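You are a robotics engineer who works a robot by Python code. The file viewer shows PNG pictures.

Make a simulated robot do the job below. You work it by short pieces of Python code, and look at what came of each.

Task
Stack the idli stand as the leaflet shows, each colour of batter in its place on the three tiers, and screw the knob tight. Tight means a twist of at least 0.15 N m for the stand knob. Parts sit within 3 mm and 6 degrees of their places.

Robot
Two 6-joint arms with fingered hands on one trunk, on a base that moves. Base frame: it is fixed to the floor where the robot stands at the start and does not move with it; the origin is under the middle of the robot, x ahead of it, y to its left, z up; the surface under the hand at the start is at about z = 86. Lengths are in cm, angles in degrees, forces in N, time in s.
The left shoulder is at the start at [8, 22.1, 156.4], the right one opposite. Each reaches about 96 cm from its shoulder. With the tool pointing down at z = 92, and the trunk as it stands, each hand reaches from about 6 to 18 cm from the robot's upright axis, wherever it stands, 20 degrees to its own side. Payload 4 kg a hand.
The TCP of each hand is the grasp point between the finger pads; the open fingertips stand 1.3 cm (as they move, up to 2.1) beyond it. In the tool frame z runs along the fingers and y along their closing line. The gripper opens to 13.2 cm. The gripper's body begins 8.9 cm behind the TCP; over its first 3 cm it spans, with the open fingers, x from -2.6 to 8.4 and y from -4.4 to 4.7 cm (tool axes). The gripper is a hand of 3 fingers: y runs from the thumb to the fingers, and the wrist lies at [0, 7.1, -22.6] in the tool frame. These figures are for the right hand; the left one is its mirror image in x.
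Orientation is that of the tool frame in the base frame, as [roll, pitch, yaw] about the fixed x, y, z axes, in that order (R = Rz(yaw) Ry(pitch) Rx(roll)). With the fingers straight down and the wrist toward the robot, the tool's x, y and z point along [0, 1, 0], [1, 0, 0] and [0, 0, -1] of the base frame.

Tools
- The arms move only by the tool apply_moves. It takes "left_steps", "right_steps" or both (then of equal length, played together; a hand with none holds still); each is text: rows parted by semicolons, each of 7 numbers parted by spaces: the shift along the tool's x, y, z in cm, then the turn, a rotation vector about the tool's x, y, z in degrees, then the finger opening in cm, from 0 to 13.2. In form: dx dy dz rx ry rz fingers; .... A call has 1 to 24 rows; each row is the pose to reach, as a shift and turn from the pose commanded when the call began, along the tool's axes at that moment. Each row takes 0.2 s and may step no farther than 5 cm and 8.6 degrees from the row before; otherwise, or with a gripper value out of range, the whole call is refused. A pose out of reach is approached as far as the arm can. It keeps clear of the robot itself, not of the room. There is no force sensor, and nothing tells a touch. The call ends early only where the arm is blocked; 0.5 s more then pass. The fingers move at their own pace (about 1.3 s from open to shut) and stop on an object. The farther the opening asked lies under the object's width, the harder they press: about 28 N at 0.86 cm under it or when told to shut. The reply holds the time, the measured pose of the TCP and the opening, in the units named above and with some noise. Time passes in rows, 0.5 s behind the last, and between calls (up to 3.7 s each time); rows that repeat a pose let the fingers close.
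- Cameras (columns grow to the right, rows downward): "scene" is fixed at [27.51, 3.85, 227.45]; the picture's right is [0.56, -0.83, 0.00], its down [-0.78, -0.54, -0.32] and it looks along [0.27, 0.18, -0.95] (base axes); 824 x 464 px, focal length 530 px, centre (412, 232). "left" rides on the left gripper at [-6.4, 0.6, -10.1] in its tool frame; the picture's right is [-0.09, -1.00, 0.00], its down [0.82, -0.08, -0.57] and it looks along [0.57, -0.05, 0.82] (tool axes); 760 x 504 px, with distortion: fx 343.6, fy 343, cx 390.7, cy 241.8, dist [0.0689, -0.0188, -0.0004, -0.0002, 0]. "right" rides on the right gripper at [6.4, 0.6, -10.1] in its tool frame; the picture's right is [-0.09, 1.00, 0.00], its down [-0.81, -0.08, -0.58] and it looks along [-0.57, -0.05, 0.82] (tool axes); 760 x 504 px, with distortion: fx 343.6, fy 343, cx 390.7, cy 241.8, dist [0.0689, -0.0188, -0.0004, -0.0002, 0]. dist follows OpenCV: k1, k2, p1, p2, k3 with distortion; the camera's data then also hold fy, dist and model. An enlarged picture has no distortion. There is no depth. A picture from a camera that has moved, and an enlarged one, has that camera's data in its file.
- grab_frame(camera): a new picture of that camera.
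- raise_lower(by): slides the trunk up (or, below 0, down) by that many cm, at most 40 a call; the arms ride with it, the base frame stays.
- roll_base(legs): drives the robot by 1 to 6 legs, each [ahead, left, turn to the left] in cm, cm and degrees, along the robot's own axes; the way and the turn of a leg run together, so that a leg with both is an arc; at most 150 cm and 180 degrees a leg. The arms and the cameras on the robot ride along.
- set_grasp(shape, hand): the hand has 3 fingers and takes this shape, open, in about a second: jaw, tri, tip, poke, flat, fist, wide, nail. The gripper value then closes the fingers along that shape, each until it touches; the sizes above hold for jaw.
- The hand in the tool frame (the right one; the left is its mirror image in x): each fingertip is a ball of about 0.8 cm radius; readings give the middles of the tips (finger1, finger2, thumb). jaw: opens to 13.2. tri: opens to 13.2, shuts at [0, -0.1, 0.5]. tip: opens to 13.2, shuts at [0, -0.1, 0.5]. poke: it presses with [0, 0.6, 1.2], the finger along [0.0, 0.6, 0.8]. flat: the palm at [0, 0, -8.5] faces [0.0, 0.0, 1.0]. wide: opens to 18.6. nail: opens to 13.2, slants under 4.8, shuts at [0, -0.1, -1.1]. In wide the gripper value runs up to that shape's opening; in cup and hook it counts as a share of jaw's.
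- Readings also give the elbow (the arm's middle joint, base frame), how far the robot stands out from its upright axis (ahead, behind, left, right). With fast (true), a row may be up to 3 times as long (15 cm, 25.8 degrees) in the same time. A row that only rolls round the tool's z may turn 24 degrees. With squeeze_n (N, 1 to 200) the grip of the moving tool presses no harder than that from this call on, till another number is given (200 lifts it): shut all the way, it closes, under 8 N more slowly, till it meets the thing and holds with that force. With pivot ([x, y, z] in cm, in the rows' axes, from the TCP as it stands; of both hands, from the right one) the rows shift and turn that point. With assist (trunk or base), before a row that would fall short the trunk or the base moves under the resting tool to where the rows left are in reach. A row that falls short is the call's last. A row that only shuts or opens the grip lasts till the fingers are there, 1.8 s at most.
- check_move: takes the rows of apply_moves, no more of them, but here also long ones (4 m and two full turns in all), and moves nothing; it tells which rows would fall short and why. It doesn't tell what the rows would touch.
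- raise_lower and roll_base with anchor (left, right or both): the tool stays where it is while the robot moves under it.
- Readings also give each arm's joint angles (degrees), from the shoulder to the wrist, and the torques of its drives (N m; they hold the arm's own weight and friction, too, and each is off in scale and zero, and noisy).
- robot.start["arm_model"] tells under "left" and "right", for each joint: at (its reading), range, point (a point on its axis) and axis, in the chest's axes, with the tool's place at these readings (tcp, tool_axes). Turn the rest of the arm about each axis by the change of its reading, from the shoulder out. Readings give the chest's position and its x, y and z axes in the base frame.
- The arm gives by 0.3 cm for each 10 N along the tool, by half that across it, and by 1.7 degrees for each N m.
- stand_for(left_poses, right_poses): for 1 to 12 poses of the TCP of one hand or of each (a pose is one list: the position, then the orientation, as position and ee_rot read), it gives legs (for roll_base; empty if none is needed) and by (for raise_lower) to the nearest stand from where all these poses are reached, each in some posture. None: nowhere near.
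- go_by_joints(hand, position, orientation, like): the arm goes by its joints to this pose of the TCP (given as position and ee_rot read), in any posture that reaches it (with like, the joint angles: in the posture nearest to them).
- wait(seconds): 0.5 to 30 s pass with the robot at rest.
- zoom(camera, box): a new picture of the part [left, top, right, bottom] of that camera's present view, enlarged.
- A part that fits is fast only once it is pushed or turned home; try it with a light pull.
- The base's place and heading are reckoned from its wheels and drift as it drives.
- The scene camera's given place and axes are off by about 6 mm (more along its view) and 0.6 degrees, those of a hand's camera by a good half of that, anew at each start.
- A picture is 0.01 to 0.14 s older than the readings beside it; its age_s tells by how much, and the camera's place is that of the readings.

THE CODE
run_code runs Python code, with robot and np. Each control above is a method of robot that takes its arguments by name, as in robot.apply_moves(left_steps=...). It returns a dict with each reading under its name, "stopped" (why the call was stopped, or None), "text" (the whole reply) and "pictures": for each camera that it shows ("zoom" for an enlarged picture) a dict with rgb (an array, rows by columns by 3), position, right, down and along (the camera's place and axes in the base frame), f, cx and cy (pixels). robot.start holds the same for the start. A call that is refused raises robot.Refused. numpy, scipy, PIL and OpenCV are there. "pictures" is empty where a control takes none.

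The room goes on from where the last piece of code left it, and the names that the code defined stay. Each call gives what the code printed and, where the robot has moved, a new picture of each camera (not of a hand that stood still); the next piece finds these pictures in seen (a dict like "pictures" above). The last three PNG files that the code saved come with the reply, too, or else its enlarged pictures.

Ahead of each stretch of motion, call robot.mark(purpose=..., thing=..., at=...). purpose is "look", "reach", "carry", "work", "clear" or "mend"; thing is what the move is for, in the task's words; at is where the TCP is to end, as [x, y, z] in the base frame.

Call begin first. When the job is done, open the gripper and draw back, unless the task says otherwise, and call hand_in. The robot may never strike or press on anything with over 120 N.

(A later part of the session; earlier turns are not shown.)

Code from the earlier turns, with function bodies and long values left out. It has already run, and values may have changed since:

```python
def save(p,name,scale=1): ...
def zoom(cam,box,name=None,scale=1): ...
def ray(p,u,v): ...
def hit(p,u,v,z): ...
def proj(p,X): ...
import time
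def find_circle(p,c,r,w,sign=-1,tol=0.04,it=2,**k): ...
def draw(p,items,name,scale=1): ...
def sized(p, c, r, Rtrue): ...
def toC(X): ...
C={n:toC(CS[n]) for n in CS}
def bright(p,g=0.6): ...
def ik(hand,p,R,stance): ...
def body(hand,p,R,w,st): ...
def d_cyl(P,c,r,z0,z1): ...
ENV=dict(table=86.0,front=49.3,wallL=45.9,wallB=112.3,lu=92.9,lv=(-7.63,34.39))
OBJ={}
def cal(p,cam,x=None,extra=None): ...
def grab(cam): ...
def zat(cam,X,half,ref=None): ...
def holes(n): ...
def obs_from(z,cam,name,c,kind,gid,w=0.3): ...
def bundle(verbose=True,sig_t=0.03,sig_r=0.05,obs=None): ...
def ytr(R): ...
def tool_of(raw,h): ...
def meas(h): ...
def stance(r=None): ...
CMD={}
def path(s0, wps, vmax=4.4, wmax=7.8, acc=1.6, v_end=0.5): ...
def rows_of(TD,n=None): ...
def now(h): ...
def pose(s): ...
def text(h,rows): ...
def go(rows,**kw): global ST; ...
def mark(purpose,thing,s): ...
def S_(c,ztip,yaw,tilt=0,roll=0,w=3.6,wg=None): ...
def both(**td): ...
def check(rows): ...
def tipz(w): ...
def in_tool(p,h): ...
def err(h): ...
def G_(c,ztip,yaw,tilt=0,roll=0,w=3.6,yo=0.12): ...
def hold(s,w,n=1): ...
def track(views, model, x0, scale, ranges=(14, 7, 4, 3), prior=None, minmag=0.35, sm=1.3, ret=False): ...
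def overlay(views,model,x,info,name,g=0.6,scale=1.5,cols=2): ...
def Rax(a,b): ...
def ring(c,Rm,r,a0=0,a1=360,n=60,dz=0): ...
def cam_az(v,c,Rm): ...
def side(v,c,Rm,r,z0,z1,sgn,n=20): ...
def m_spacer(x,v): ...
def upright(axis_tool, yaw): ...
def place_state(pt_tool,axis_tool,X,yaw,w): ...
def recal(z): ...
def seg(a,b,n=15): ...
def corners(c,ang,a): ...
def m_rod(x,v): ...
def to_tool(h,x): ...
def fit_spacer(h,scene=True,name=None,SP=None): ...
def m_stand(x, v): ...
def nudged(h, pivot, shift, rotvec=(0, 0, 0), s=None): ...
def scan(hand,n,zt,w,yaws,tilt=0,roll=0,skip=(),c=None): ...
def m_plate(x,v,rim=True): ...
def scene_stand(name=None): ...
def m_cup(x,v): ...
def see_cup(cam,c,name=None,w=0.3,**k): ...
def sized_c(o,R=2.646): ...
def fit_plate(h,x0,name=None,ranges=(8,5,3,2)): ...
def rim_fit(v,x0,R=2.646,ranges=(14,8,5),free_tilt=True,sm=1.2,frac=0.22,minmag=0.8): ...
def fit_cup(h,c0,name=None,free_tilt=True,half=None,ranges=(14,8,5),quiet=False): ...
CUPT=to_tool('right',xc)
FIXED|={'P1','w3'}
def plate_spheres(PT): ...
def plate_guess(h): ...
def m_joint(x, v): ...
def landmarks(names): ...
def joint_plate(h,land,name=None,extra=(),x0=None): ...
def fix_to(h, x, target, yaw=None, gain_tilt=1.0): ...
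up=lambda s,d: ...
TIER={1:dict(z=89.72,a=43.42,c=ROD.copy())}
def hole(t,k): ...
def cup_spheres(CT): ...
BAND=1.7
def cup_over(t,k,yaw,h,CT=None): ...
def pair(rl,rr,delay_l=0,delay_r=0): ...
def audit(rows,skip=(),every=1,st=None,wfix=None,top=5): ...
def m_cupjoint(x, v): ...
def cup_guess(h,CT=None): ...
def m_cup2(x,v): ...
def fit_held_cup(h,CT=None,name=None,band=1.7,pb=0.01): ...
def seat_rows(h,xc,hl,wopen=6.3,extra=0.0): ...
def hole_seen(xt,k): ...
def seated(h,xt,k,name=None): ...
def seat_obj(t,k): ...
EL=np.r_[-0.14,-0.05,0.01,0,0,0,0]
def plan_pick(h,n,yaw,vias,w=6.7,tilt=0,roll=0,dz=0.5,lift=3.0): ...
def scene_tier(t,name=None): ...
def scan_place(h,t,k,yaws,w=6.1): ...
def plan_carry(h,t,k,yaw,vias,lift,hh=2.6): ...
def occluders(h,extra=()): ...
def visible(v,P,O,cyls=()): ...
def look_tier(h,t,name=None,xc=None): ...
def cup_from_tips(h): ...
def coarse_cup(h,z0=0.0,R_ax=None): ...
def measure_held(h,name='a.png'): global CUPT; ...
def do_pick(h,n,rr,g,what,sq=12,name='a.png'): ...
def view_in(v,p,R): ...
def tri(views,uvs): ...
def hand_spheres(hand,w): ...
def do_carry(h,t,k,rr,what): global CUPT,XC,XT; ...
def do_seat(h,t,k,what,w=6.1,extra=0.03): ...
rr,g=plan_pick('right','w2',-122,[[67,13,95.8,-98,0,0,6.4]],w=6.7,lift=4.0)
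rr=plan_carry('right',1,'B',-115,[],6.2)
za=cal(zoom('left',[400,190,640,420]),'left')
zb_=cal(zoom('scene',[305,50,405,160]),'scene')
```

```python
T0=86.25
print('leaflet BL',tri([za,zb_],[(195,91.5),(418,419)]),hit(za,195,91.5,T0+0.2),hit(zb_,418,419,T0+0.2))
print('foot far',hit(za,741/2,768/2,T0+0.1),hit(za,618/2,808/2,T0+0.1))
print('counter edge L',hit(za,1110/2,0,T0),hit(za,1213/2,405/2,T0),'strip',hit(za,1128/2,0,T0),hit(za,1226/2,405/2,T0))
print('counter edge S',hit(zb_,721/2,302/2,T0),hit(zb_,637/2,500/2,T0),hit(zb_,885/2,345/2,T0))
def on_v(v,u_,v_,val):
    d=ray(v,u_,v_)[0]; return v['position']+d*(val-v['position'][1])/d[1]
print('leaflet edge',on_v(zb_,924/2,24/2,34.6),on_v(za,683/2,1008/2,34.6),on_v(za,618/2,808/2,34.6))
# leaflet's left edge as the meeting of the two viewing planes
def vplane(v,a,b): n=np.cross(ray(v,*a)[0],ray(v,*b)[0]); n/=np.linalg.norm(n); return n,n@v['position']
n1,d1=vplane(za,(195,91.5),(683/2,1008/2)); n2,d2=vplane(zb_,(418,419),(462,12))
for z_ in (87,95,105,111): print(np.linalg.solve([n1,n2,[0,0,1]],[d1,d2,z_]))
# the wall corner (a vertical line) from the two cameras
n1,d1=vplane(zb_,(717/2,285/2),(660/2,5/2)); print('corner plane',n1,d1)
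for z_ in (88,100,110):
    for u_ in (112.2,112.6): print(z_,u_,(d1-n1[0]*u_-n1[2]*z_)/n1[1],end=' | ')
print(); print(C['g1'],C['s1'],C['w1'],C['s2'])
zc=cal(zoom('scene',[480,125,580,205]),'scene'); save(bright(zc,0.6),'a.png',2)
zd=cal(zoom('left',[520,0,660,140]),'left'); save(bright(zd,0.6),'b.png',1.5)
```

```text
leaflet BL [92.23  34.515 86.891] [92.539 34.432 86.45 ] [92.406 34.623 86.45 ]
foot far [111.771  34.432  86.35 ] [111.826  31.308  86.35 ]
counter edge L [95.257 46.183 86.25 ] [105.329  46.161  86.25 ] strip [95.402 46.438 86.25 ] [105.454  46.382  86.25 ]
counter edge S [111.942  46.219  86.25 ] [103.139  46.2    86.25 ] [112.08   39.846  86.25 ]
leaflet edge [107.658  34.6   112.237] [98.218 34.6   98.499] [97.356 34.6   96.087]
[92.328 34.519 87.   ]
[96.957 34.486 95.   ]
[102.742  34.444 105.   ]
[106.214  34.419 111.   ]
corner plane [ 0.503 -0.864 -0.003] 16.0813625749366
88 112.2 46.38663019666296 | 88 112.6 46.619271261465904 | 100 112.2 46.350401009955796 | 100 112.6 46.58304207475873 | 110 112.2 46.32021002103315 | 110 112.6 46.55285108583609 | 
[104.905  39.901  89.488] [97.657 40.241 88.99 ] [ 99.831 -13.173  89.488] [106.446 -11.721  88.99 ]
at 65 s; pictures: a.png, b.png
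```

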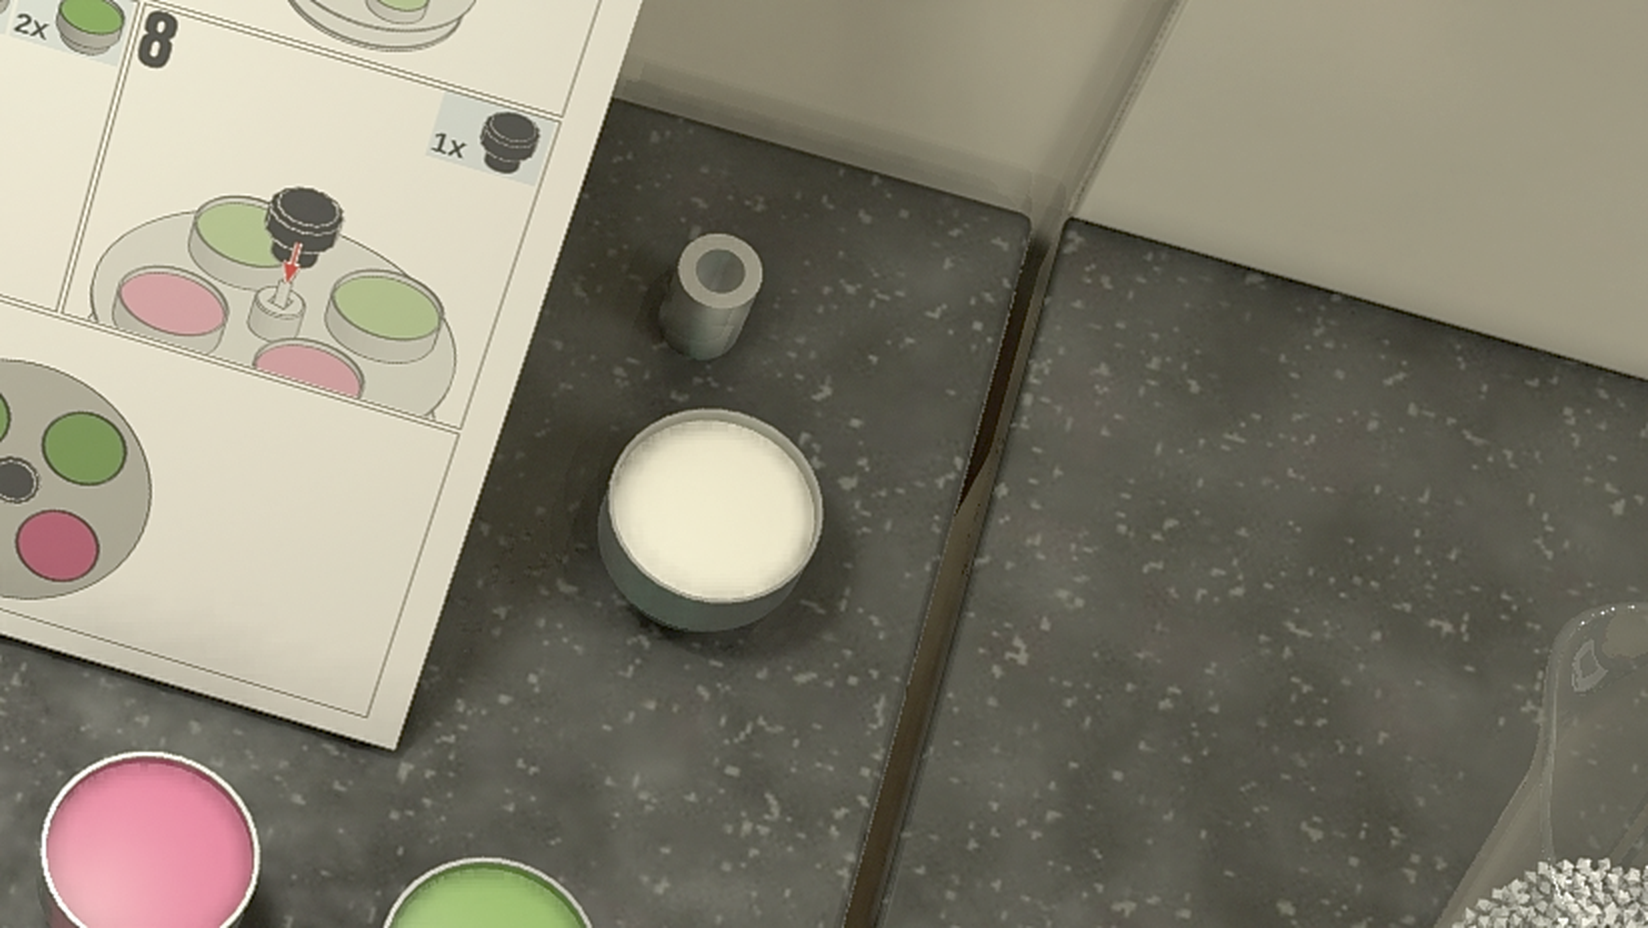

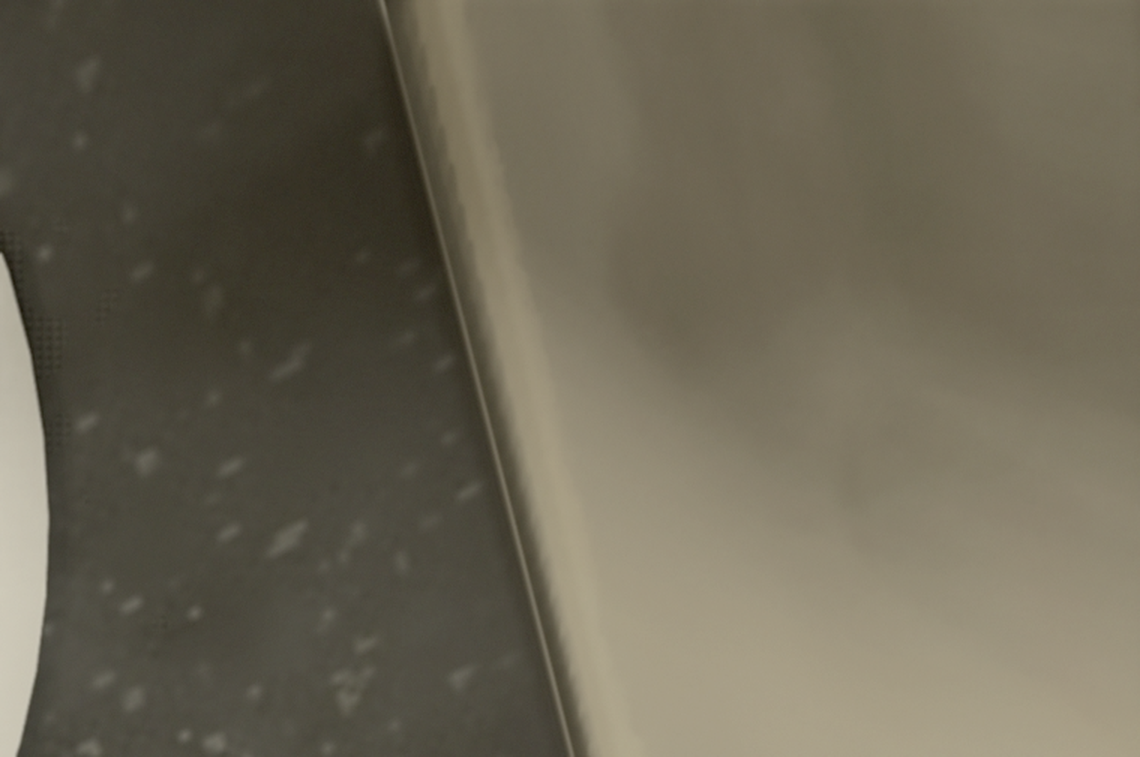

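```python
print('leaflet BR',hit(zc,397/2,748/2,86.6),'back edge',hit(zc,1030/2,218/2,T0),hit(zc,1072/2,219/2,T0))
ENV.update(wallL=46.4,wallB=112.3,lu=91.9,lv=(-7.45,34.52),table=86.25,front=49.0)
def env_d(P,skip=()):
    D={}
    a=ENV['front']-P[:,0]; b=P[:,2]-ENV['table']
    D['table']=np.where((a<0)&(b<0),np.maximum(a,b),np.hypot(np.maximum(a,0),np.maximum(b,0)))
    D['wallL']=ENV['wallL']-P[:,1]; D['wallB']=ENV['wallB']-P[:,0]
    du=P[:,0]-ENV['lu']; dz=P[:,2]-ENV['table']; s=du*0.5+dz*0.866; n=-du*0.866+dz*0.5
    dv=np.maximum(ENV['lv'][0]-P[:,1],P[:,1]-ENV['lv'][1])
    box=lambda q:np.where((q<0).all(1),q.max(1),np.linalg.norm(np.maximum(q,0),axis=1))
    D['leaflet']=np.minimum(box(np.stack([np.maximum(n,-0.9-n),dv,s-30.3],1)),box(np.stack([n,dv+3,s-30.3],1)))
    for n_,cy in OBJ.items():
        if n_ in skip: continue
        D[n_]=np.min([d_cyl(P,*c) for c in cy],0)
    return {k:v-P[:,3] for k,v in D.items() if k not in skip}
def search(hand,n,w,zt,zc_,yaws,tilts,rolls,skip=(),yo=0.15,dirs=((0,0,1),),top=6,mm=5,L_=9):
    st=stance()[:3]+(zc_,); out=[]
    for yw in yaws:
        for tl_ in tilts:
            for rl in rolls:
                s=G_(C[n],zt,yw,tl_,rl,w,yo); p,R=pose(s); o=ik(hand,p,R,st)
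                if o['margin']<mm: continue
                P=body(hand,p,R,w,st)[0]; best=None
                for d in dirs:
                    d=np.array(d,float); d/=np.linalg.norm(d)
                    Q=np.vstack([P+np.r_[t*d+[0,0,min(t,2.5)*(1-d[2])],0] for t in (0,1.2,2.5,4,6,L_)]); D=env_d(Q,(n,'table')+skip); k=min(D,key=lambda k:D[k].min())
                    c=(round(float(D[k].min()),2),k,d.round(2))
                    if best is None or c[0]>best[0]: best=c
                out.append((best[0]-0.01*np.hypot(tl_,rl),yw,tl_,rl,round(o['margin']),best))
    out.sort(key=lambda x:-x[0])
    for x in out[:top]: print('   ',x[1:])
for zc_ in (134,129):
    print('chest',zc_); print('s1'); search('left','s1',3.3,88.3,zc_,range(-150,-95,5),(0,4,8),(-4,0,4),dirs=((0,0,1),(-0.5,0,0.87)))
    print('w1'); search('right','w1',6.5,88.95,zc_,range(-175,-55,10),(0,5,10),(-3,0,3),dirs=((0,0,1),(-0.5,0,0.87)))
```

```text
leaflet BR [92.385 -7.466 86.6  ] back edge [111.953 -19.133  86.25 ] [112.26  -20.171  86.25 ]
chest 134
s1
    (-125, 0, 0, 19, (0.37, 'leaflet', array([0., 0., 1.])))
    (-125, 8, 4, 34, (0.4, 'wallL', array([0., 0., 1.])))
    (-130, 4, 4, 31, (0.31, 'wallL', array([0., 0., 1.])))
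    (-120, 0, 0, 17, (0.25, 'leaflet', array([0., 0., 1.])))
    (-130, 0, 4, 26, (0.29, 'leaflet', array([0., 0., 1.])))
    (-125, 4, 4, 29, (0.3, 'leaflet', array([0., 0., 1.])))
w1
    (-145, 0, 3, 24, (1.48, 's2', array([0., 0., 1.])))
    (-145, 0, 0, 20, (1.43, 's2', array([0., 0., 1.])))
    (-145, 0, -3, 16, (1.05, 'leaflet', array([0., 0., 1.])))
    (-145, 5, 3, 30, (1.03, 'leaflet', array([0., 0., 1.])))
    (-155, 0, 3, 21, (0.99, 's2', array([0., 0., 1.])))
    (-155, 0, 0, 20, (0.93, 's2', array([0., 0., 1.])))
chest 129
s1
    (-125, 0, 0, 27, (0.37, 'leaflet', array([0., 0., 1.])))
    (-125, 8, 4, 41, (0.4, 'wallL', array([0., 0., 1.])))
    (-130, 4, 4, 37, (0.31, 'wallL', array([0., 0., 1.])))
    (-120, 0, 0, 24, (0.25, 'leaflet', array([0., 0., 1.])))
    (-130, 0, 4, 33, (0.29, 'leaflet', array([0., 0., 1.])))
    (-125, 4, 4, 36, (0.3, 'leaflet', array([0., 0., 1.])))
w1
    (-145, 0, 3, 29, (1.48, 's2', array([0., 0., 1.])))
    (-145, 0, 0, 28, (1.43, 's2', array([0., 0., 1.])))
    (-145, 0, -3, 23, (1.05, 'leaflet', array([0., 0., 1.])))
    (-145, 5, 3, 29, (1.03, 'leaflet', array([0., 0., 1.])))
    (-155, 0, 3, 18, (0.99, 's2', array([0., 0., 1.])))
    (-155, 0, 0, 18, (0.93, 's2', array([0., 0., 1.])))
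at 65 s; pictures: none, as the robot has not moved
```

```python
t0=time.time()
print('s1'); search('left','s1',3.1,88.3,131,range(-165,-95,5),(-15,-10,-5,0,5,10),(-5,0,4,8),dirs=((0,0,1),(-0.5,0,0.87)),top=10)
print('g1'); search('left','g1',6.0,88.85,128,range(-165,-90,5),(-10,-5,0,5,10,15,20),(-4,0,4,8),skip=('s1',),dirs=((0,0,1),(-0.87,0,0.5)),top=10,L_=14)
print(time.time()-t0)
```

```text
s1
    (-125, 0, 0, 24, (0.38, 'leaflet', array([0., 0., 1.])))
    (-135, -5, 0, 22, (0.42, 'leaflet', array([0., 0., 1.])))
    (-125, -5, -5, 11, (0.42, 'wallL', array([0., 0., 1.])))
    (-140, -5, 4, 27, (0.4, 'leaflet', array([0., 0., 1.])))
    (-135, 0, 8, 34, (0.4, 'leaflet', array([0., 0., 1.])))
    (-125, 5, 4, 35, (0.38, 'leaflet', array([0., 0., 1.])))
    (-130, 5, 8, 40, (0.41, 'leaflet', array([0., 0., 1.])))
    (-125, 10, 8, 45, (0.42, 'leaflet', array([0., 0., 1.])))
    (-135, -10, -5, 8, (0.38, 'leaflet', array([0., 0., 1.])))
    (-130, 0, 4, 30, (0.3, 'leaflet', array([0., 0., 1.])))
g1
    (-130, 5, 4, 7, (0.39, 'leaflet', array([0., 0., 1.])))
    (-130, 10, 8, 18, (0.4, 'leaflet', array([0., 0., 1.])))
    (-135, 5, 8, 14, (0.36, 'leaflet', array([0., 0., 1.])))
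    (-125, 10, 4, 12, (0.33, 'leaflet', array([0., 0., 1.])))
    (-125, 15, 8, 22, (0.3, 'leaflet', array([0., 0., 1.])))
    (-125, 15, 4, 18, (0.19, 'wallL', array([0., 0., 1.])))
    (-120, 10, 4, 10, (0.14, 'leaflet', array([0., 0., 1.])))
    (-125, 10, 8, 16, (0.15, 'leaflet', array([0., 0., 1.])))
    (-125, 20, 8, 28, (0.23, 'wallL', array([0., 0., 1.])))
    (-120, 15, 4, 17, (0.13, 'wallL', array([0., 0., 1.])))
2.62614107131958
at 65 s; pictures: none, as the robot has not moved
```

```python
def detail(hand,s,zc_,skip=(),top=6):
    st=stance()[:3]+(zc_,); P,lab,o=body(hand,*pose(s),s[6],st); D=env_d(P,skip+('table',)); out={}
    for k,v in D.items():
        for l in set(lab): out[k,l]=round(float(v[[x==l for x in lab]].min()),2)
    print(s[3:6],'margin',round(o['margin']),sorted([(d,)+k for k,d in out.items()])[:top])
for a in [(-125,0,0),(-135,-5,0),(-145,-10,4),(-150,-10,8),(-155,-12,10),(-160,-14,12),(-150,-12,12),(175,-15,12),(165,-15,12)]:
    detail('left',G_(C['s1'],88.3,*a,3.1,0.2),131,('s1',))
print()
for a in [(-130,5,4),(-130,10,8),(-135,5,8),(-140,0,8),(-150,-5,8),(-160,-10,8),(-110,15,0),(-100,20,0)]:
    detail('left',G_(C['g1'],88.85,*a,6.0,0.1),126,('s1','g1'))
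```

```text
[-125.    0.    0.] margin 24 [(0.42, 'leaflet', 'finger'), (0.5, 'wallL', 'finger'), (0.67, 'wallL', 'cam'), (1.36, 'wallL', 'palm'), (1.72, 'wallL', 'band'), (1.82, 'leaflet', 'palm')]
[-135.   -5.    0.] margin 21 [(0.39, 'wallL', 'cam'), (0.45, 'leaflet', 'finger'), (1.32, 'leaflet', 'palm'), (1.33, 'leaflet', 'bar'), (1.38, 'wallL', 'finger'), (1.91, 'g1', 'tip')]
[-145.  -10.    4.] margin 22 [(-0.69, 'leaflet', 'bar'), (0.09, 'leaflet', 'band'), (0.47, 'leaflet', 'finger'), (0.84, 'leaflet', 'palm'), (0.95, 'leaflet', 'flange'), (0.95, 'wallL', 'cam')]
[-150.  -10.    8.] margin 17 [(-0.98, 'leaflet', 'bar'), (-0.08, 'leaflet', 'band'), (0.8, 'leaflet', 'finger'), (1.0, 'leaflet', 'palm'), (1.0, 'wallL', 'cam'), (1.21, 'leaflet', 'flange')]
[-155.  -12.   10.] margin 11 [(-0.67, 'leaflet', 'bar'), (-0.35, 'leaflet', 'band'), (0.71, 'leaflet', 'palm'), (1.06, 'leaflet', 'finger'), (1.14, 'g1', 'tip'), (1.17, 'wallL', 'cam')]
[-160.  -14.   12.] margin 6 [(-0.2, 'leaflet', 'band'), (-0.11, 'leaflet', 'bar'), (0.35, 'leaflet', 'palm'), (1.07, 'g1', 'tip'), (1.3, 'g1', 'finger'), (1.34, 'wallL', 'cam')]
[-150.  -12.   12.] margin 18 [(-0.89, 'leaflet', 'bar'), (-0.46, 'leaflet', 'band'), (0.6, 'leaflet', 'palm'), (0.62, 'leaflet', 'finger'), (1.1, 'leaflet', 'flange'), (1.37, 'g1', 'tip')]
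[175. -15.  12.] margin 12 [(0.16, 'wallL', 'cam'), (0.33, 'leaflet', 'palm'), (1.02, 'g1', 'tip'), (1.25, 'leaflet', 'band'), (1.25, 'wallL', 'cable'), (1.37, 'g1', 'finger')]
[165. -15.  12.] margin 26 [(-0.18, 'wallL', 'cam'), (0.57, 'leaflet', 'palm'), (0.59, 'wallL', 'cable'), (1.24, 'g1', 'tip'), (1.61, 'g1', 'finger'), (1.78, 'leaflet', 'finger')]

[-130.    5.    4.] margin 9 [(0.4, 'leaflet', 'flange'), (0.57, 'wallL', 'cam'), (1.02, 'wallL', 'finger'), (1.4, 'leaflet', 'palm'), (1.7, 'leaflet', 'wrist'), (1.84, 'wallL', 'palm')]
[-130.   10.    8.] margin 20 [(0.61, 'wallL', 'cam'), (0.99, 'wallL', 'finger'), (1.21, 'leaflet', 'flange'), (1.21, 'leaflet', 'palm'), (1.81, 'wallL', 'palm'), (2.13, 'leaflet', 'finger')]
[-135.    5.    8.] margin 16 [(0.34, 'leaflet', 'flange'), (0.54, 'wallL', 'cam'), (0.94, 'leaflet', 'palm'), (1.53, 'wallL', 'finger'), (2.15, 'leaflet', 'finger'), (2.37, 'wallL', 'palm')]
[-140.    0.    8.] margin 13 [(-0.62, 'leaflet', 'flange'), (0.59, 'leaflet', 'palm'), (0.65, 'wallL', 'cam'), (2.06, 'leaflet', 'wrist'), (2.15, 'leaflet', 'finger'), (2.18, 'wallL', 'finger')]
[-150.   -5.    8.] margin 13 [(-1.27, 'leaflet', 'flange'), (0.31, 'leaflet', 'palm'), (0.5, 'wallL', 'cam'), (1.87, 'wallB', 'finger'), (1.96, 'leaflet', 'finger'), (2.07, 'leaflet', 'wrist')]
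[-160.  -10.    8.] margin 8 [(-1.84, 'leaflet', 'flange'), (-0.09, 'leaflet', 'palm'), (0.7, 'wallL', 'cam'), (1.06, 'leaflet', 'bar'), (1.5, 'wallB', 'finger'), (1.72, 'leaflet', 'finger')]
[-110.   15.    0.] margin 14 [(-0.23, 'wallL', 'finger'), (0.75, 'wallL', 'palm'), (1.03, 'wallL', 'band'), (1.38, 'wallL', 'tip'), (1.88, 'wallL', 'cam'), (1.92, 'leaflet', 'flange')]
[-100.   20.    0.] margin 18 [(-0.23, 'wallL', 'finger'), (1.04, 'wallL', 'palm'), (1.24, 'wallL', 'tip'), (1.32, 'wallL', 'band'), (1.5, 'leaflet', 'palm'), (2.01, 'leaflet', 'finger')]
at 65 s; pictures: none, as the robot has not moved
```

```python
stageR=np.r_[86.5,-13,96.5,-140,0,0,6.6]
for zc_ in (156.4,150,142,134):
    st=stance()[:3]+(zc_,); print(zc_,[(h,round(ik(h,*pose(s),st)['margin']),ik(h,*pose(s),st)['E'].round()) for h,s in (('right',stageR),('left',now('left')))])
a=now('right')+np.r_[0.4,-0.3,4.2,0,0,0,0.2]
rows={'right':rows_of(path(now('right'),[(a,2.2,1.5),(stageR,4.4,0)]))}
audit(rows,skip=('table',)); check(rows)
```

```text
156.4 [('right', 41, array([ 47., -16., 123.])), ('left', 44, array([ 46.,  29., 122.]))]
150 [('right', 36, array([ 47., -16., 116.])), ('left', 35, array([ 46.,  29., 116.]))]
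142 [('right', 30, array([ 48., -17., 109.])), ('left', 24, array([ 48.,  29., 109.]))]
134 [('right', 22, array([ 51., -17., 103.])), ('left', 15, array([ 51.,  29., 103.]))]
right 11 rows; joint margin (25.3, 1, array([-36.,   1.,   0.,  94.,  20., -61., 147.])) max step 6.0 
    [(0.52, 'rod', 'bar', 0), (0.62, 'c1B', 'tip', 0), (0.86, 'c1A', 'tip', 0), (1.75, 'tier1', 'tip', 0), (5.21, 'p4', 'tip', 5)]
every row is in reach
right fingertips at the last pose, as now bent (base frame): [[85.5, 8.1, 95.9], [83.5, 9.4, 95.8], [88.7, 15.1, 96.0]]
at 65 s; pictures: scene
```

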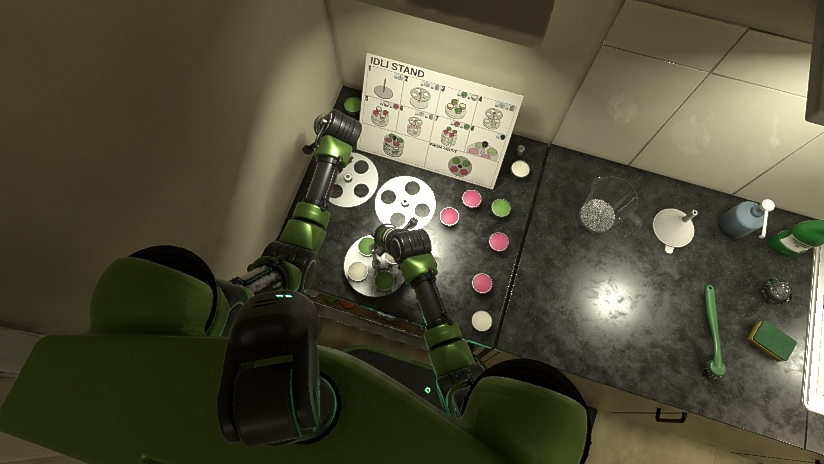

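```python
mark('reach','far white cup',stageR)
r=go(rows)
def scene_cups(t,name=None):
    TIER[t]['x']=xt=scene_tier(t); v=zat('scene',[*TIER[t]['c'],TIER[t]['z']],42); items=[]
    for k in 'ABCD':
        if f'c{t}{k}' not in OBJ: continue
        c0=hole_seen(xt,k)+BAND*Rax(xt[3],xt[4])[:,2]
        m=lambda x,v:[(ring([x[0],x[1],c0[2]],Rax(xt[3],xt[4]),2.646,n=90),0,1),(ring([x[0],x[1],c0[2]],Rax(xt[3],xt[4]),2.50,n=90),0,1)]
        x,info=rim_fit(v,[*c0,xt[3],xt[4]],ranges=(6,4),free_tilt=False,sm=0.7,frac=0.2,minmag=2)
        d=ray(v,*proj(v,x[:3]))[0]; X=v['position']+d*(c0[2]-v['position'][2])/d[2]; print(k,'cup - seat',(X-c0)[:2],'rms',round(info['rms'],2),info['n'])
        items.append((proj(v,ring(c0,Rax(xt[3],xt[4]),2.646,n=40)),(255,0,0)))
    if name: draw(v,items,name,2)
scene_cups(1,'a.png')
```

```text
right t 68.3 at [ 86.235 -13.344  96.592] [-139.906   -0.109    0.02 ] err [-0.265 -0.344  0.092] [0.096 0.055 0.094] grip 6.48 [[1.19, 4.11, 0.53], [-1.2, 3.97, 0.53], [-0.01, -4.12, 0.38]] chest 156.45
scene tier [59.891 16.816 89.72   0.122 -0.186 44.116] rms 0.19 298
A cup - seat [-0.081  0.017] rms 0.54 111
B cup - seat [0.08  0.003] rms 0.54 109
C cup - seat [0.017 0.075] rms 0.47 110
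D cup - seat [0.067 0.029] rms 0.4 111
at 68 s; pictures: scene, right, a.png
```

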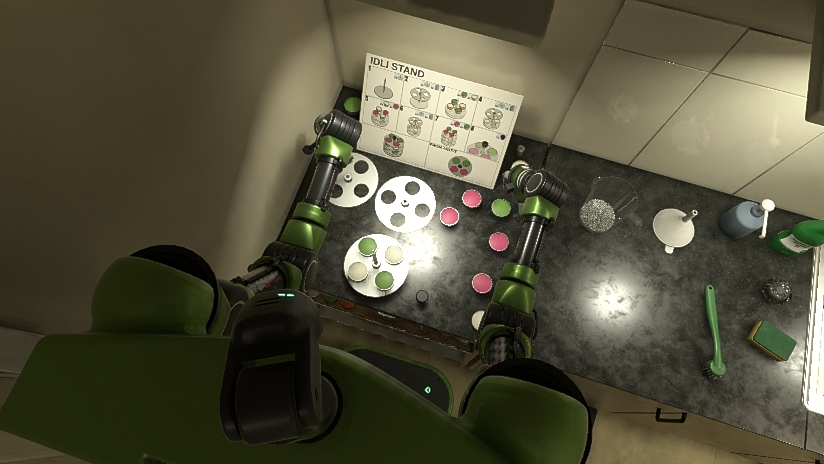

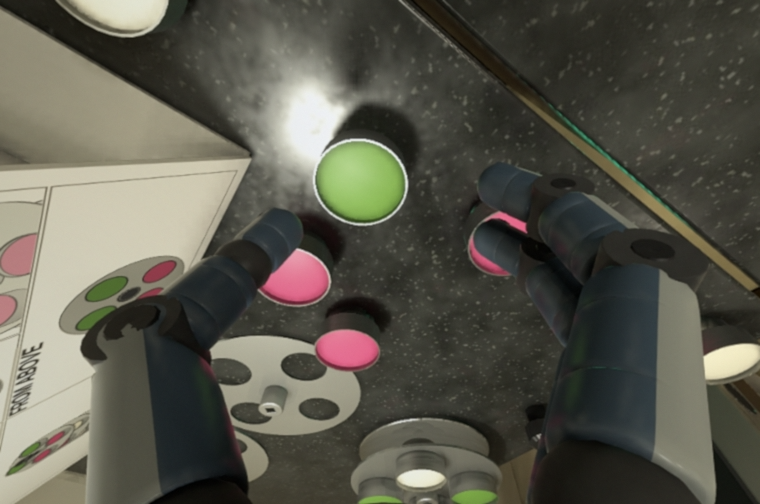

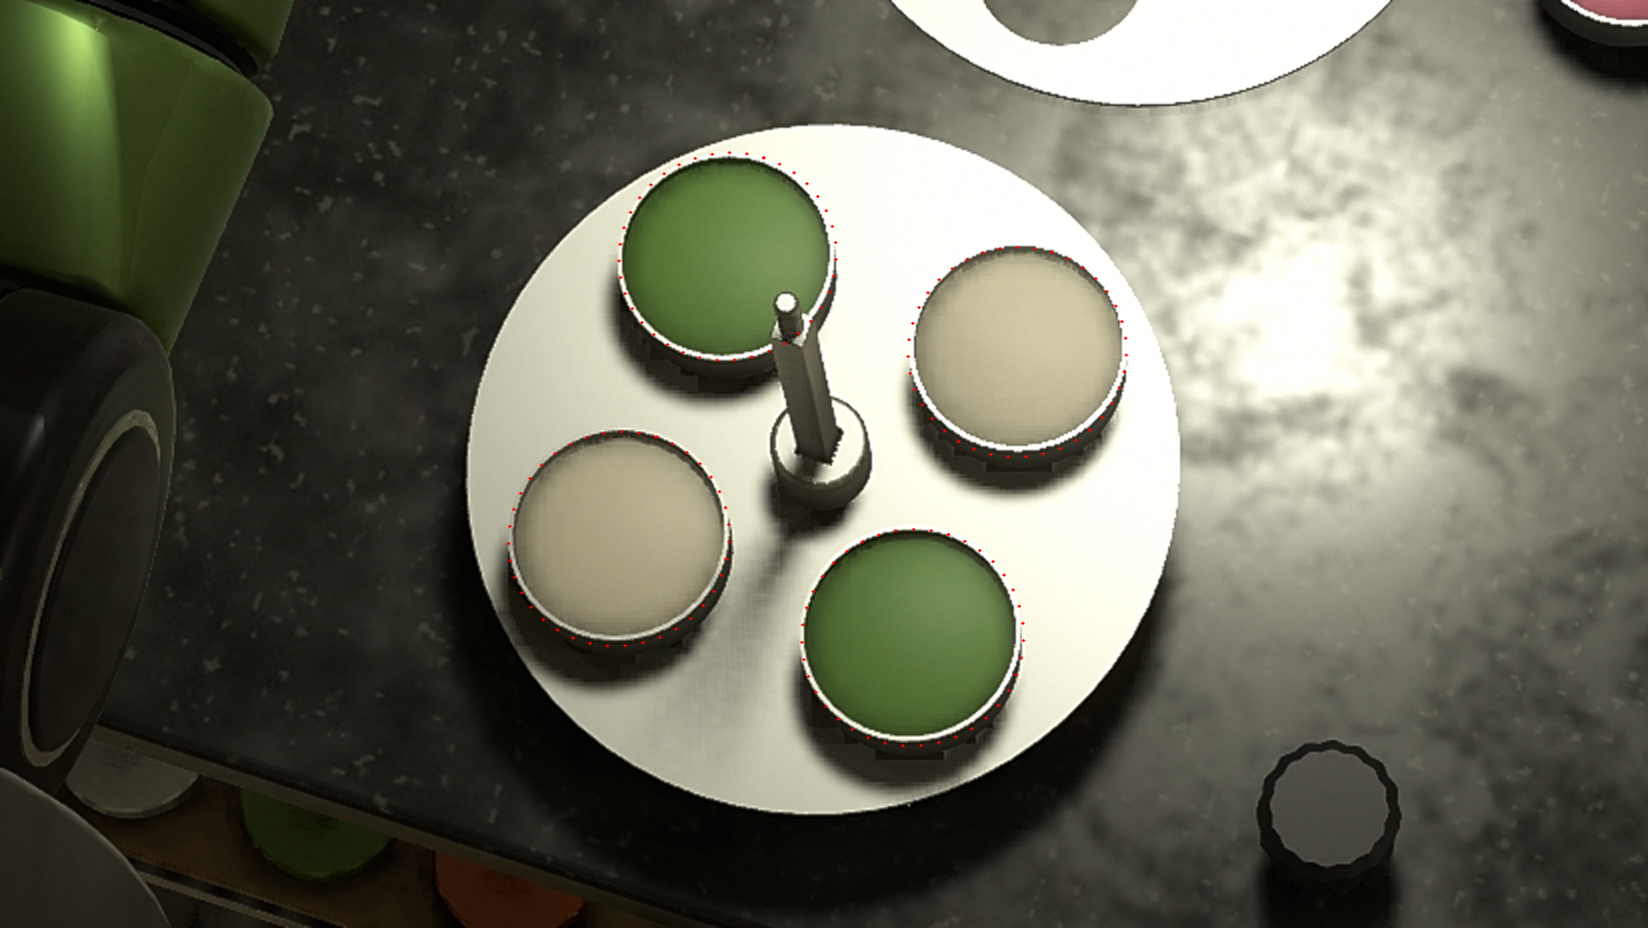

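```python
mark('reach','second spacer (left), far white cup (right)',now('left'))
ST=robot.raise_lower(by=-22,anchor='both'); print(ST['text'])
for h in ('left','right'): print(h,err(h),toC(ST[h+'_position'])-CMD[h][:3])
```

```text
t: 72.0
left_position: [70.11, 58.26, 98.63]
left_ee_rot: [179.9, 0.1, -18.4]
left_grip_width: 3.78
left_shape: jaw
left_fingertips: [[-1.17, 2.66, 0.54], [1.21, 2.73, 0.52], [0.1, -2.74, 0.41]]
left_joint angles: [1.9, 28.6, 0.0, 99.2, -31.2, -99.2, -140.4]
left_joint torques: [-0.56, 17.01, -0.58, 6.02, -0.41, 0.29, 0.02]
left_elbow: [39.72, 41.73, 103.37]
right_position: [86.33, 11.81, 96.45]
right_ee_rot: [-179.9, 0.1, -33.3]
right_grip_width: 6.49
right_shape: jaw
right_fingertips: [[1.19, 4.11, 0.53], [-1.2, 3.97, 0.53], [-0.01, -4.12, 0.38]]
right_joint angles: [2.5, 27.9, 0.0, 96.5, 25.8, -92.1, 146.3]
right_joint torques: [-0.73, 19.68, 0.11, 8.53, 0.4, 0.35, 0.22]
right_elbow: [52.76, -1.77, 103.29]
trunk travel left (down, up): [-59.7, 24.3]
robot x, y, heading: [18.41, 11.83, 16.8]
stands out: [71.5, 29.0, 35.7, 29.5]
chest position: [18.75, 11.85, 134.63]
chest axes: [[0.9567, 0.2911, -0.0033], [-0.2911, 0.9567, -0.0001], [0.0031, 0.001, 1.0]]
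left [-0.188  0.018  0.098  0.145 -0.094 -0.124  0.   ] [-0.23  -0.051  0.13 ]
right [-0.257 -0.303  0.149  0.16  -0.159  0.102  0.   ] [-0.371 -0.195 -0.05 ]
at 72 s; pictures: scene
```

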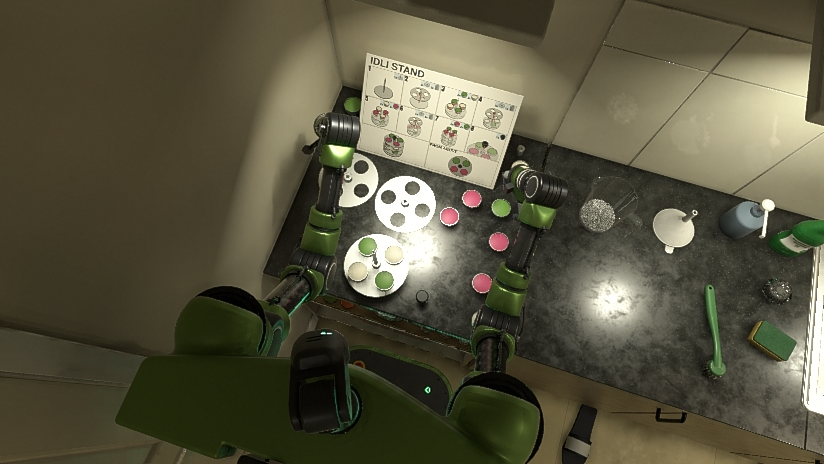

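```python
preL=G_(C['s1']+[-0.2,-0.45,0],94.5,-126,0,0,3.2,0.2)-EL
preR=G_(C['w1'],92.6,-145,0,0,6.6,0.12)-np.r_[-0.15,-0.25,0,0,0,0,0]
bL=preL+np.r_[-4,-0.3,2.2,0,0,0,0]; bR=preR+np.r_[-3,-0.6,2.2,0,0,0,0]
rows=both(left=path(now('left'),[(bL,4,3),(preL,2,0)]),right=path(now('right'),[(bR,4,3),(preR,2,0)]))
audit(rows,skip=('table',)); check(rows)
```

```text
left 6 rows; joint margin (17.0, 0, array([   2.,   30.,    0.,   96.,  -31.,  -98., -140.])) max step 10.0 
    [(0.94, 'wallL', 'finger', 5), (1.3, 'leaflet', 'finger', 5), (4.83, 's1', 'tip', 5), (5.29, 'g1', 'tip', 5), (6.67, 'rod', 'fore', 0)]
right 6 rows; joint margin (24.3, 0, array([  2.,  30.,   0.,  93.,  25., -91., 146.])) max step 10.0 
    [(1.23, 'leaflet', 'palm', 5), (2.54, 'w1', 'tip', 5), (3.43, 's2', 'tip', 5), (5.39, 'g2', 'tip', 1), (6.56, 'wallB', 'finger', 5)]
every row is in reach
left fingertips at the last pose, as now bent (base frame): [[80.1, 63.9, 94.5], [82.4, 63.1, 94.5], [83.0, 68.6, 94.6]]
right fingertips at the last pose, as now bent (base frame): [[97.7, 11.8, 92.6], [95.9, 13.4, 92.6], [101.9, 19.1, 92.7]]
at 72 s; pictures: scene
```

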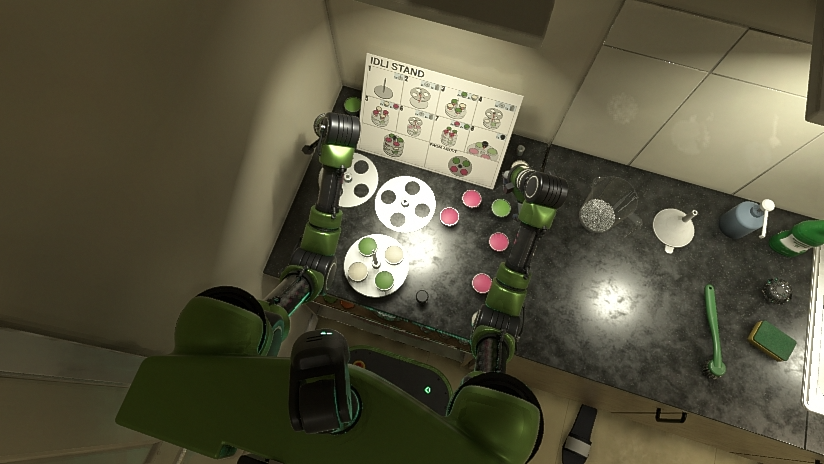

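```python
rows=both(left=path(now('left'),[(bL,3,3),(preL,1.3,0)],acc=1.0),right=path(now('right'),[(bR,3,3),(preR,1.3,0)],acc=1.0))
mark('reach','second spacer (left), far white cup (right)',preL)
r=go(rows)
def see_spacer(h,c,name=None):
    v=zat(h,np.array(c)-[0,0,1.2],48); m=lambda x,v:m_spacer(np.r_[x,0,0,2.8],v)
    o=find_circle(v,np.array(c,float),1.047,0.35,tol=0.015,it=3,minmag=0.5,sm=1.2); c1=sized(v,o[0],o[1],1.047)
    x,info=track([v],m,c1,[.1,.1,.1],ranges=(5,3,2),minmag=0.2,prior=[1,1,0.2])
    if name: overlay([v],m,x,info,name,scale=1.2)
    print('spacer',x,'vs map',x-c,'at map height',o[0]-c,'rms',round(info['rms'],2),info['sd']); return x
xs1=see_spacer('left',C['s1'],'a.png'); xw=fit_cup('right',C['w1'],'b.png',free_tilt=False); print(xw[:3]-C['w1'])
zs=zat('scene',C['s1']+[0,0,8],45); save(bright(zs,0.6),'c.png',1.6)
```

```text
left t 74.2 at [97.342 39.939 95.139] [-125.926   -0.176   -0.1  ] err [-0.372 -0.063  0.179] [0.023 0.201 0.075] grip 3.39 [[-1.18, 2.38, 0.52], [1.16, 2.4, 0.55], [0.0, -2.49, 0.4]] chest 134.59
right t 74.2 at [ 99.869 -13.205  93.223] [-145.02     0.001    0.273] err [-0.211 -0.351  0.153] [ 0.155 -0.224 -0.02 ] grip 6.49 [[1.19, 4.11, 0.53], [-1.2, 3.97, 0.53], [-0.01, -4.12, 0.38]] chest 134.59
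spacer [97.653 40.31  89.166] vs map [-0.004  0.069  0.176] at map height [0.059 0.04  0.   ] rms 0.23 [0.006 0.003 0.017]
cup [ 99.927 -13.167  89.583   0.      0.   ] rms 0.24 120 in tool (array([ 0.002, -0.053,  3.64 ]), array([ 0.   , -0.005, -1.   ]))
[0.096 0.006 0.096]
at 74 s; pictures: scene, right, left, a.png, b.png, c.png
```

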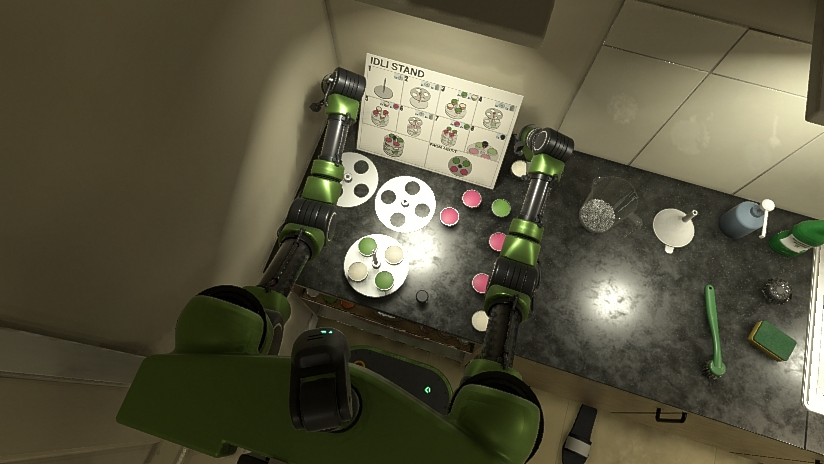

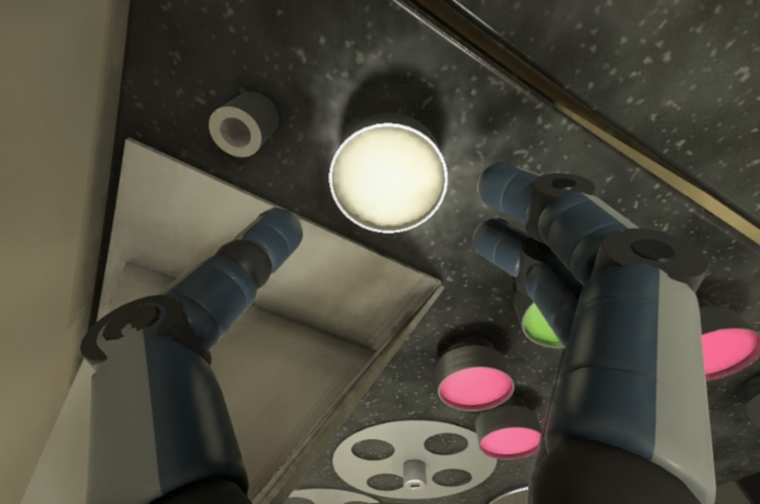

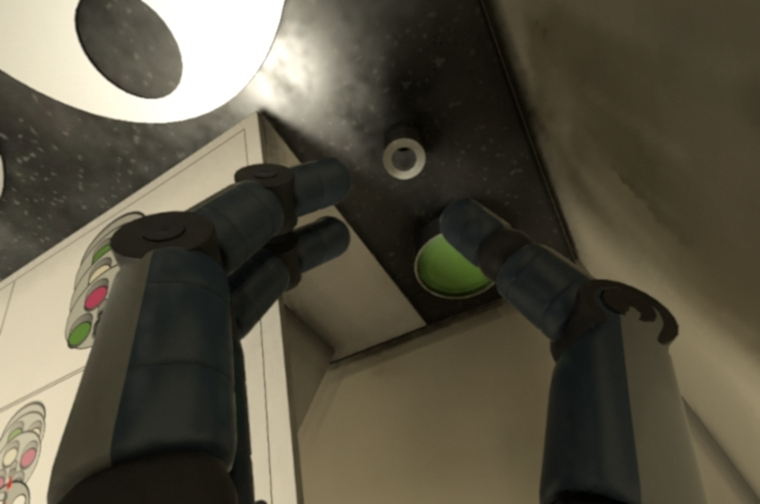

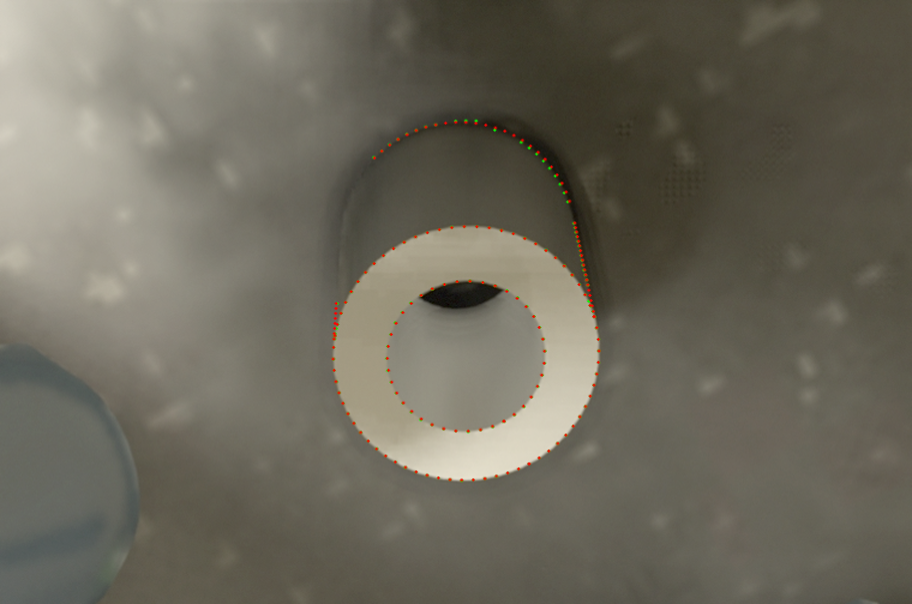

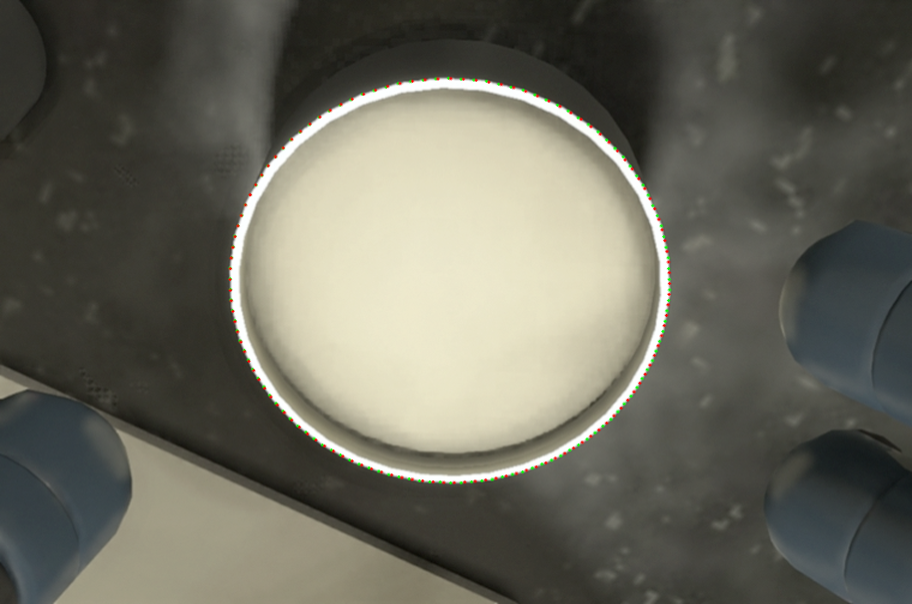

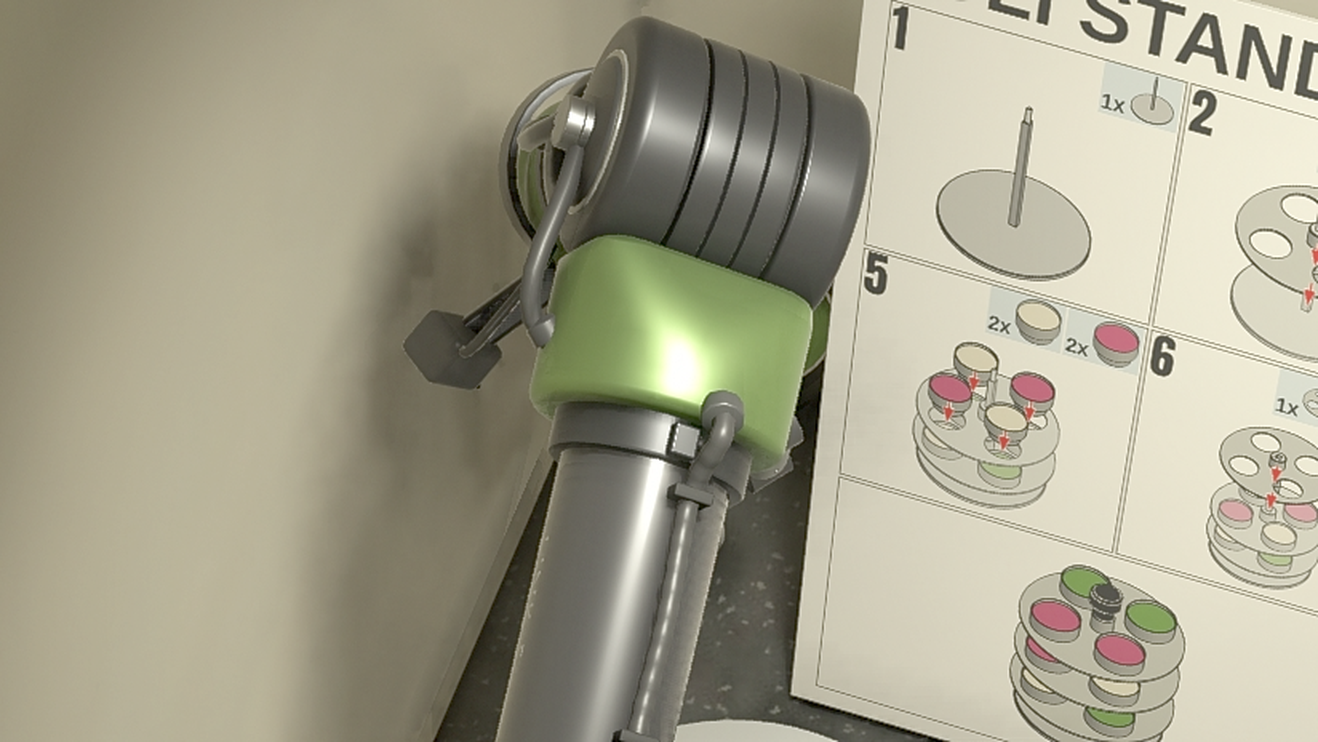

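```python
eL=err('left'); eR=err('right')
gL=G_(xs1,xs1[2]-0.7,-126,0,0,3.2,0.3)-eL; gR=G_(xw,xw[2]-0.5,-145,0,0,6.6,0.12)-eR
rows=both(left=path(now('left'),[(up(gL,3.2)+np.r_[0,-0.05,0,0,0,0,0],1.3,1),(gL,1.1,0)],acc=1.0),right=path(now('right'),[(up(gR,2.5),1.3,1),(gR,1.1,0)],acc=1.0))
audit({'left':rows['left']+eL,'right':rows['right']+eR},skip=('table',))
rows={h:np.vstack([v,hold(v[-1],0)]) for h,v in rows.items()}
mark('reach','second spacer (left), far white cup (right)',gL)
r=go(rows,squeeze_n=10)
for n in ('s1','w1'): OBJ.pop(n); FIXED.add(n)
measure_held('right','b.png'); CUP_R=CUPT
SPT=(np.array([0,0.35,-0.23]),np.array([0,0.03,-1.])); xs=fit_spacer('left',scene=False,name='a.png')
```

```text
left 6 rows; joint margin (18.4, 5, array([   6.,   47.,    0.,   49.,  -30.,  -70., -128.])) max step 2.0 
    [(0.39, 'wallL', 'finger', 5), (0.5, 's1', 'tip', 5), (0.59, 'leaflet', 'finger', 5), (2.63, 'g1', 'tip', 5)]
right 6 rows; joint margin (19.4, 5, array([  1.,  47.,   0.,  50.,  24., -65., 140.])) max step 1.0 
    [(0.61, 'w1', 'tip', 4), (1.37, 's2', 'tip', 5), (1.45, 'leaflet', 'band', 5), (6.59, 'g2', 'tip', 5), (6.61, 'wallB', 'finger', 2)]
left t 78.4 at [98.014 40.558 88.67 ] [-125.913   -0.087   -0.05 ] err [-0.188 -0.058 -0.087] [0.033 0.3   0.161] grip 1.33 [[-1.17, 1.39, 0.5], [1.15, 1.27, 0.57], [-0.02, -1.42, 0.27]] chest 134.59
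right t 78.4 at [ 99.943 -13.087  89.445] [-145.06    -0.117    0.192] err [-0.293 -0.34   0.045] [ 0.361 -0.314 -0.08 ] grip 4.58 [[1.22, 3.21, 0.47], [-1.19, 3.02, 0.43], [-0.01, -3.06, 0.4]] chest 134.59
held cup [ 99.929 -13.191  89.483   1.017   0.505   1.643] rms 0.27 150 in tool (array([ 0.078,  0.072, -0.038]), array([ 0.018, -0.   , -1.   ]))
spacer top [97.81  40.408 89.023] tilt [ 0.835 -2.899] bottom [97.952 40.449 86.227] off rod [38.07  23.625] rms 0.23 in tool (array([-0.077,  0.241, -0.353]), array([-0.034,  0.042, -0.999]))
at 78 s; pictures: scene, right, left, b.png, a.png
```

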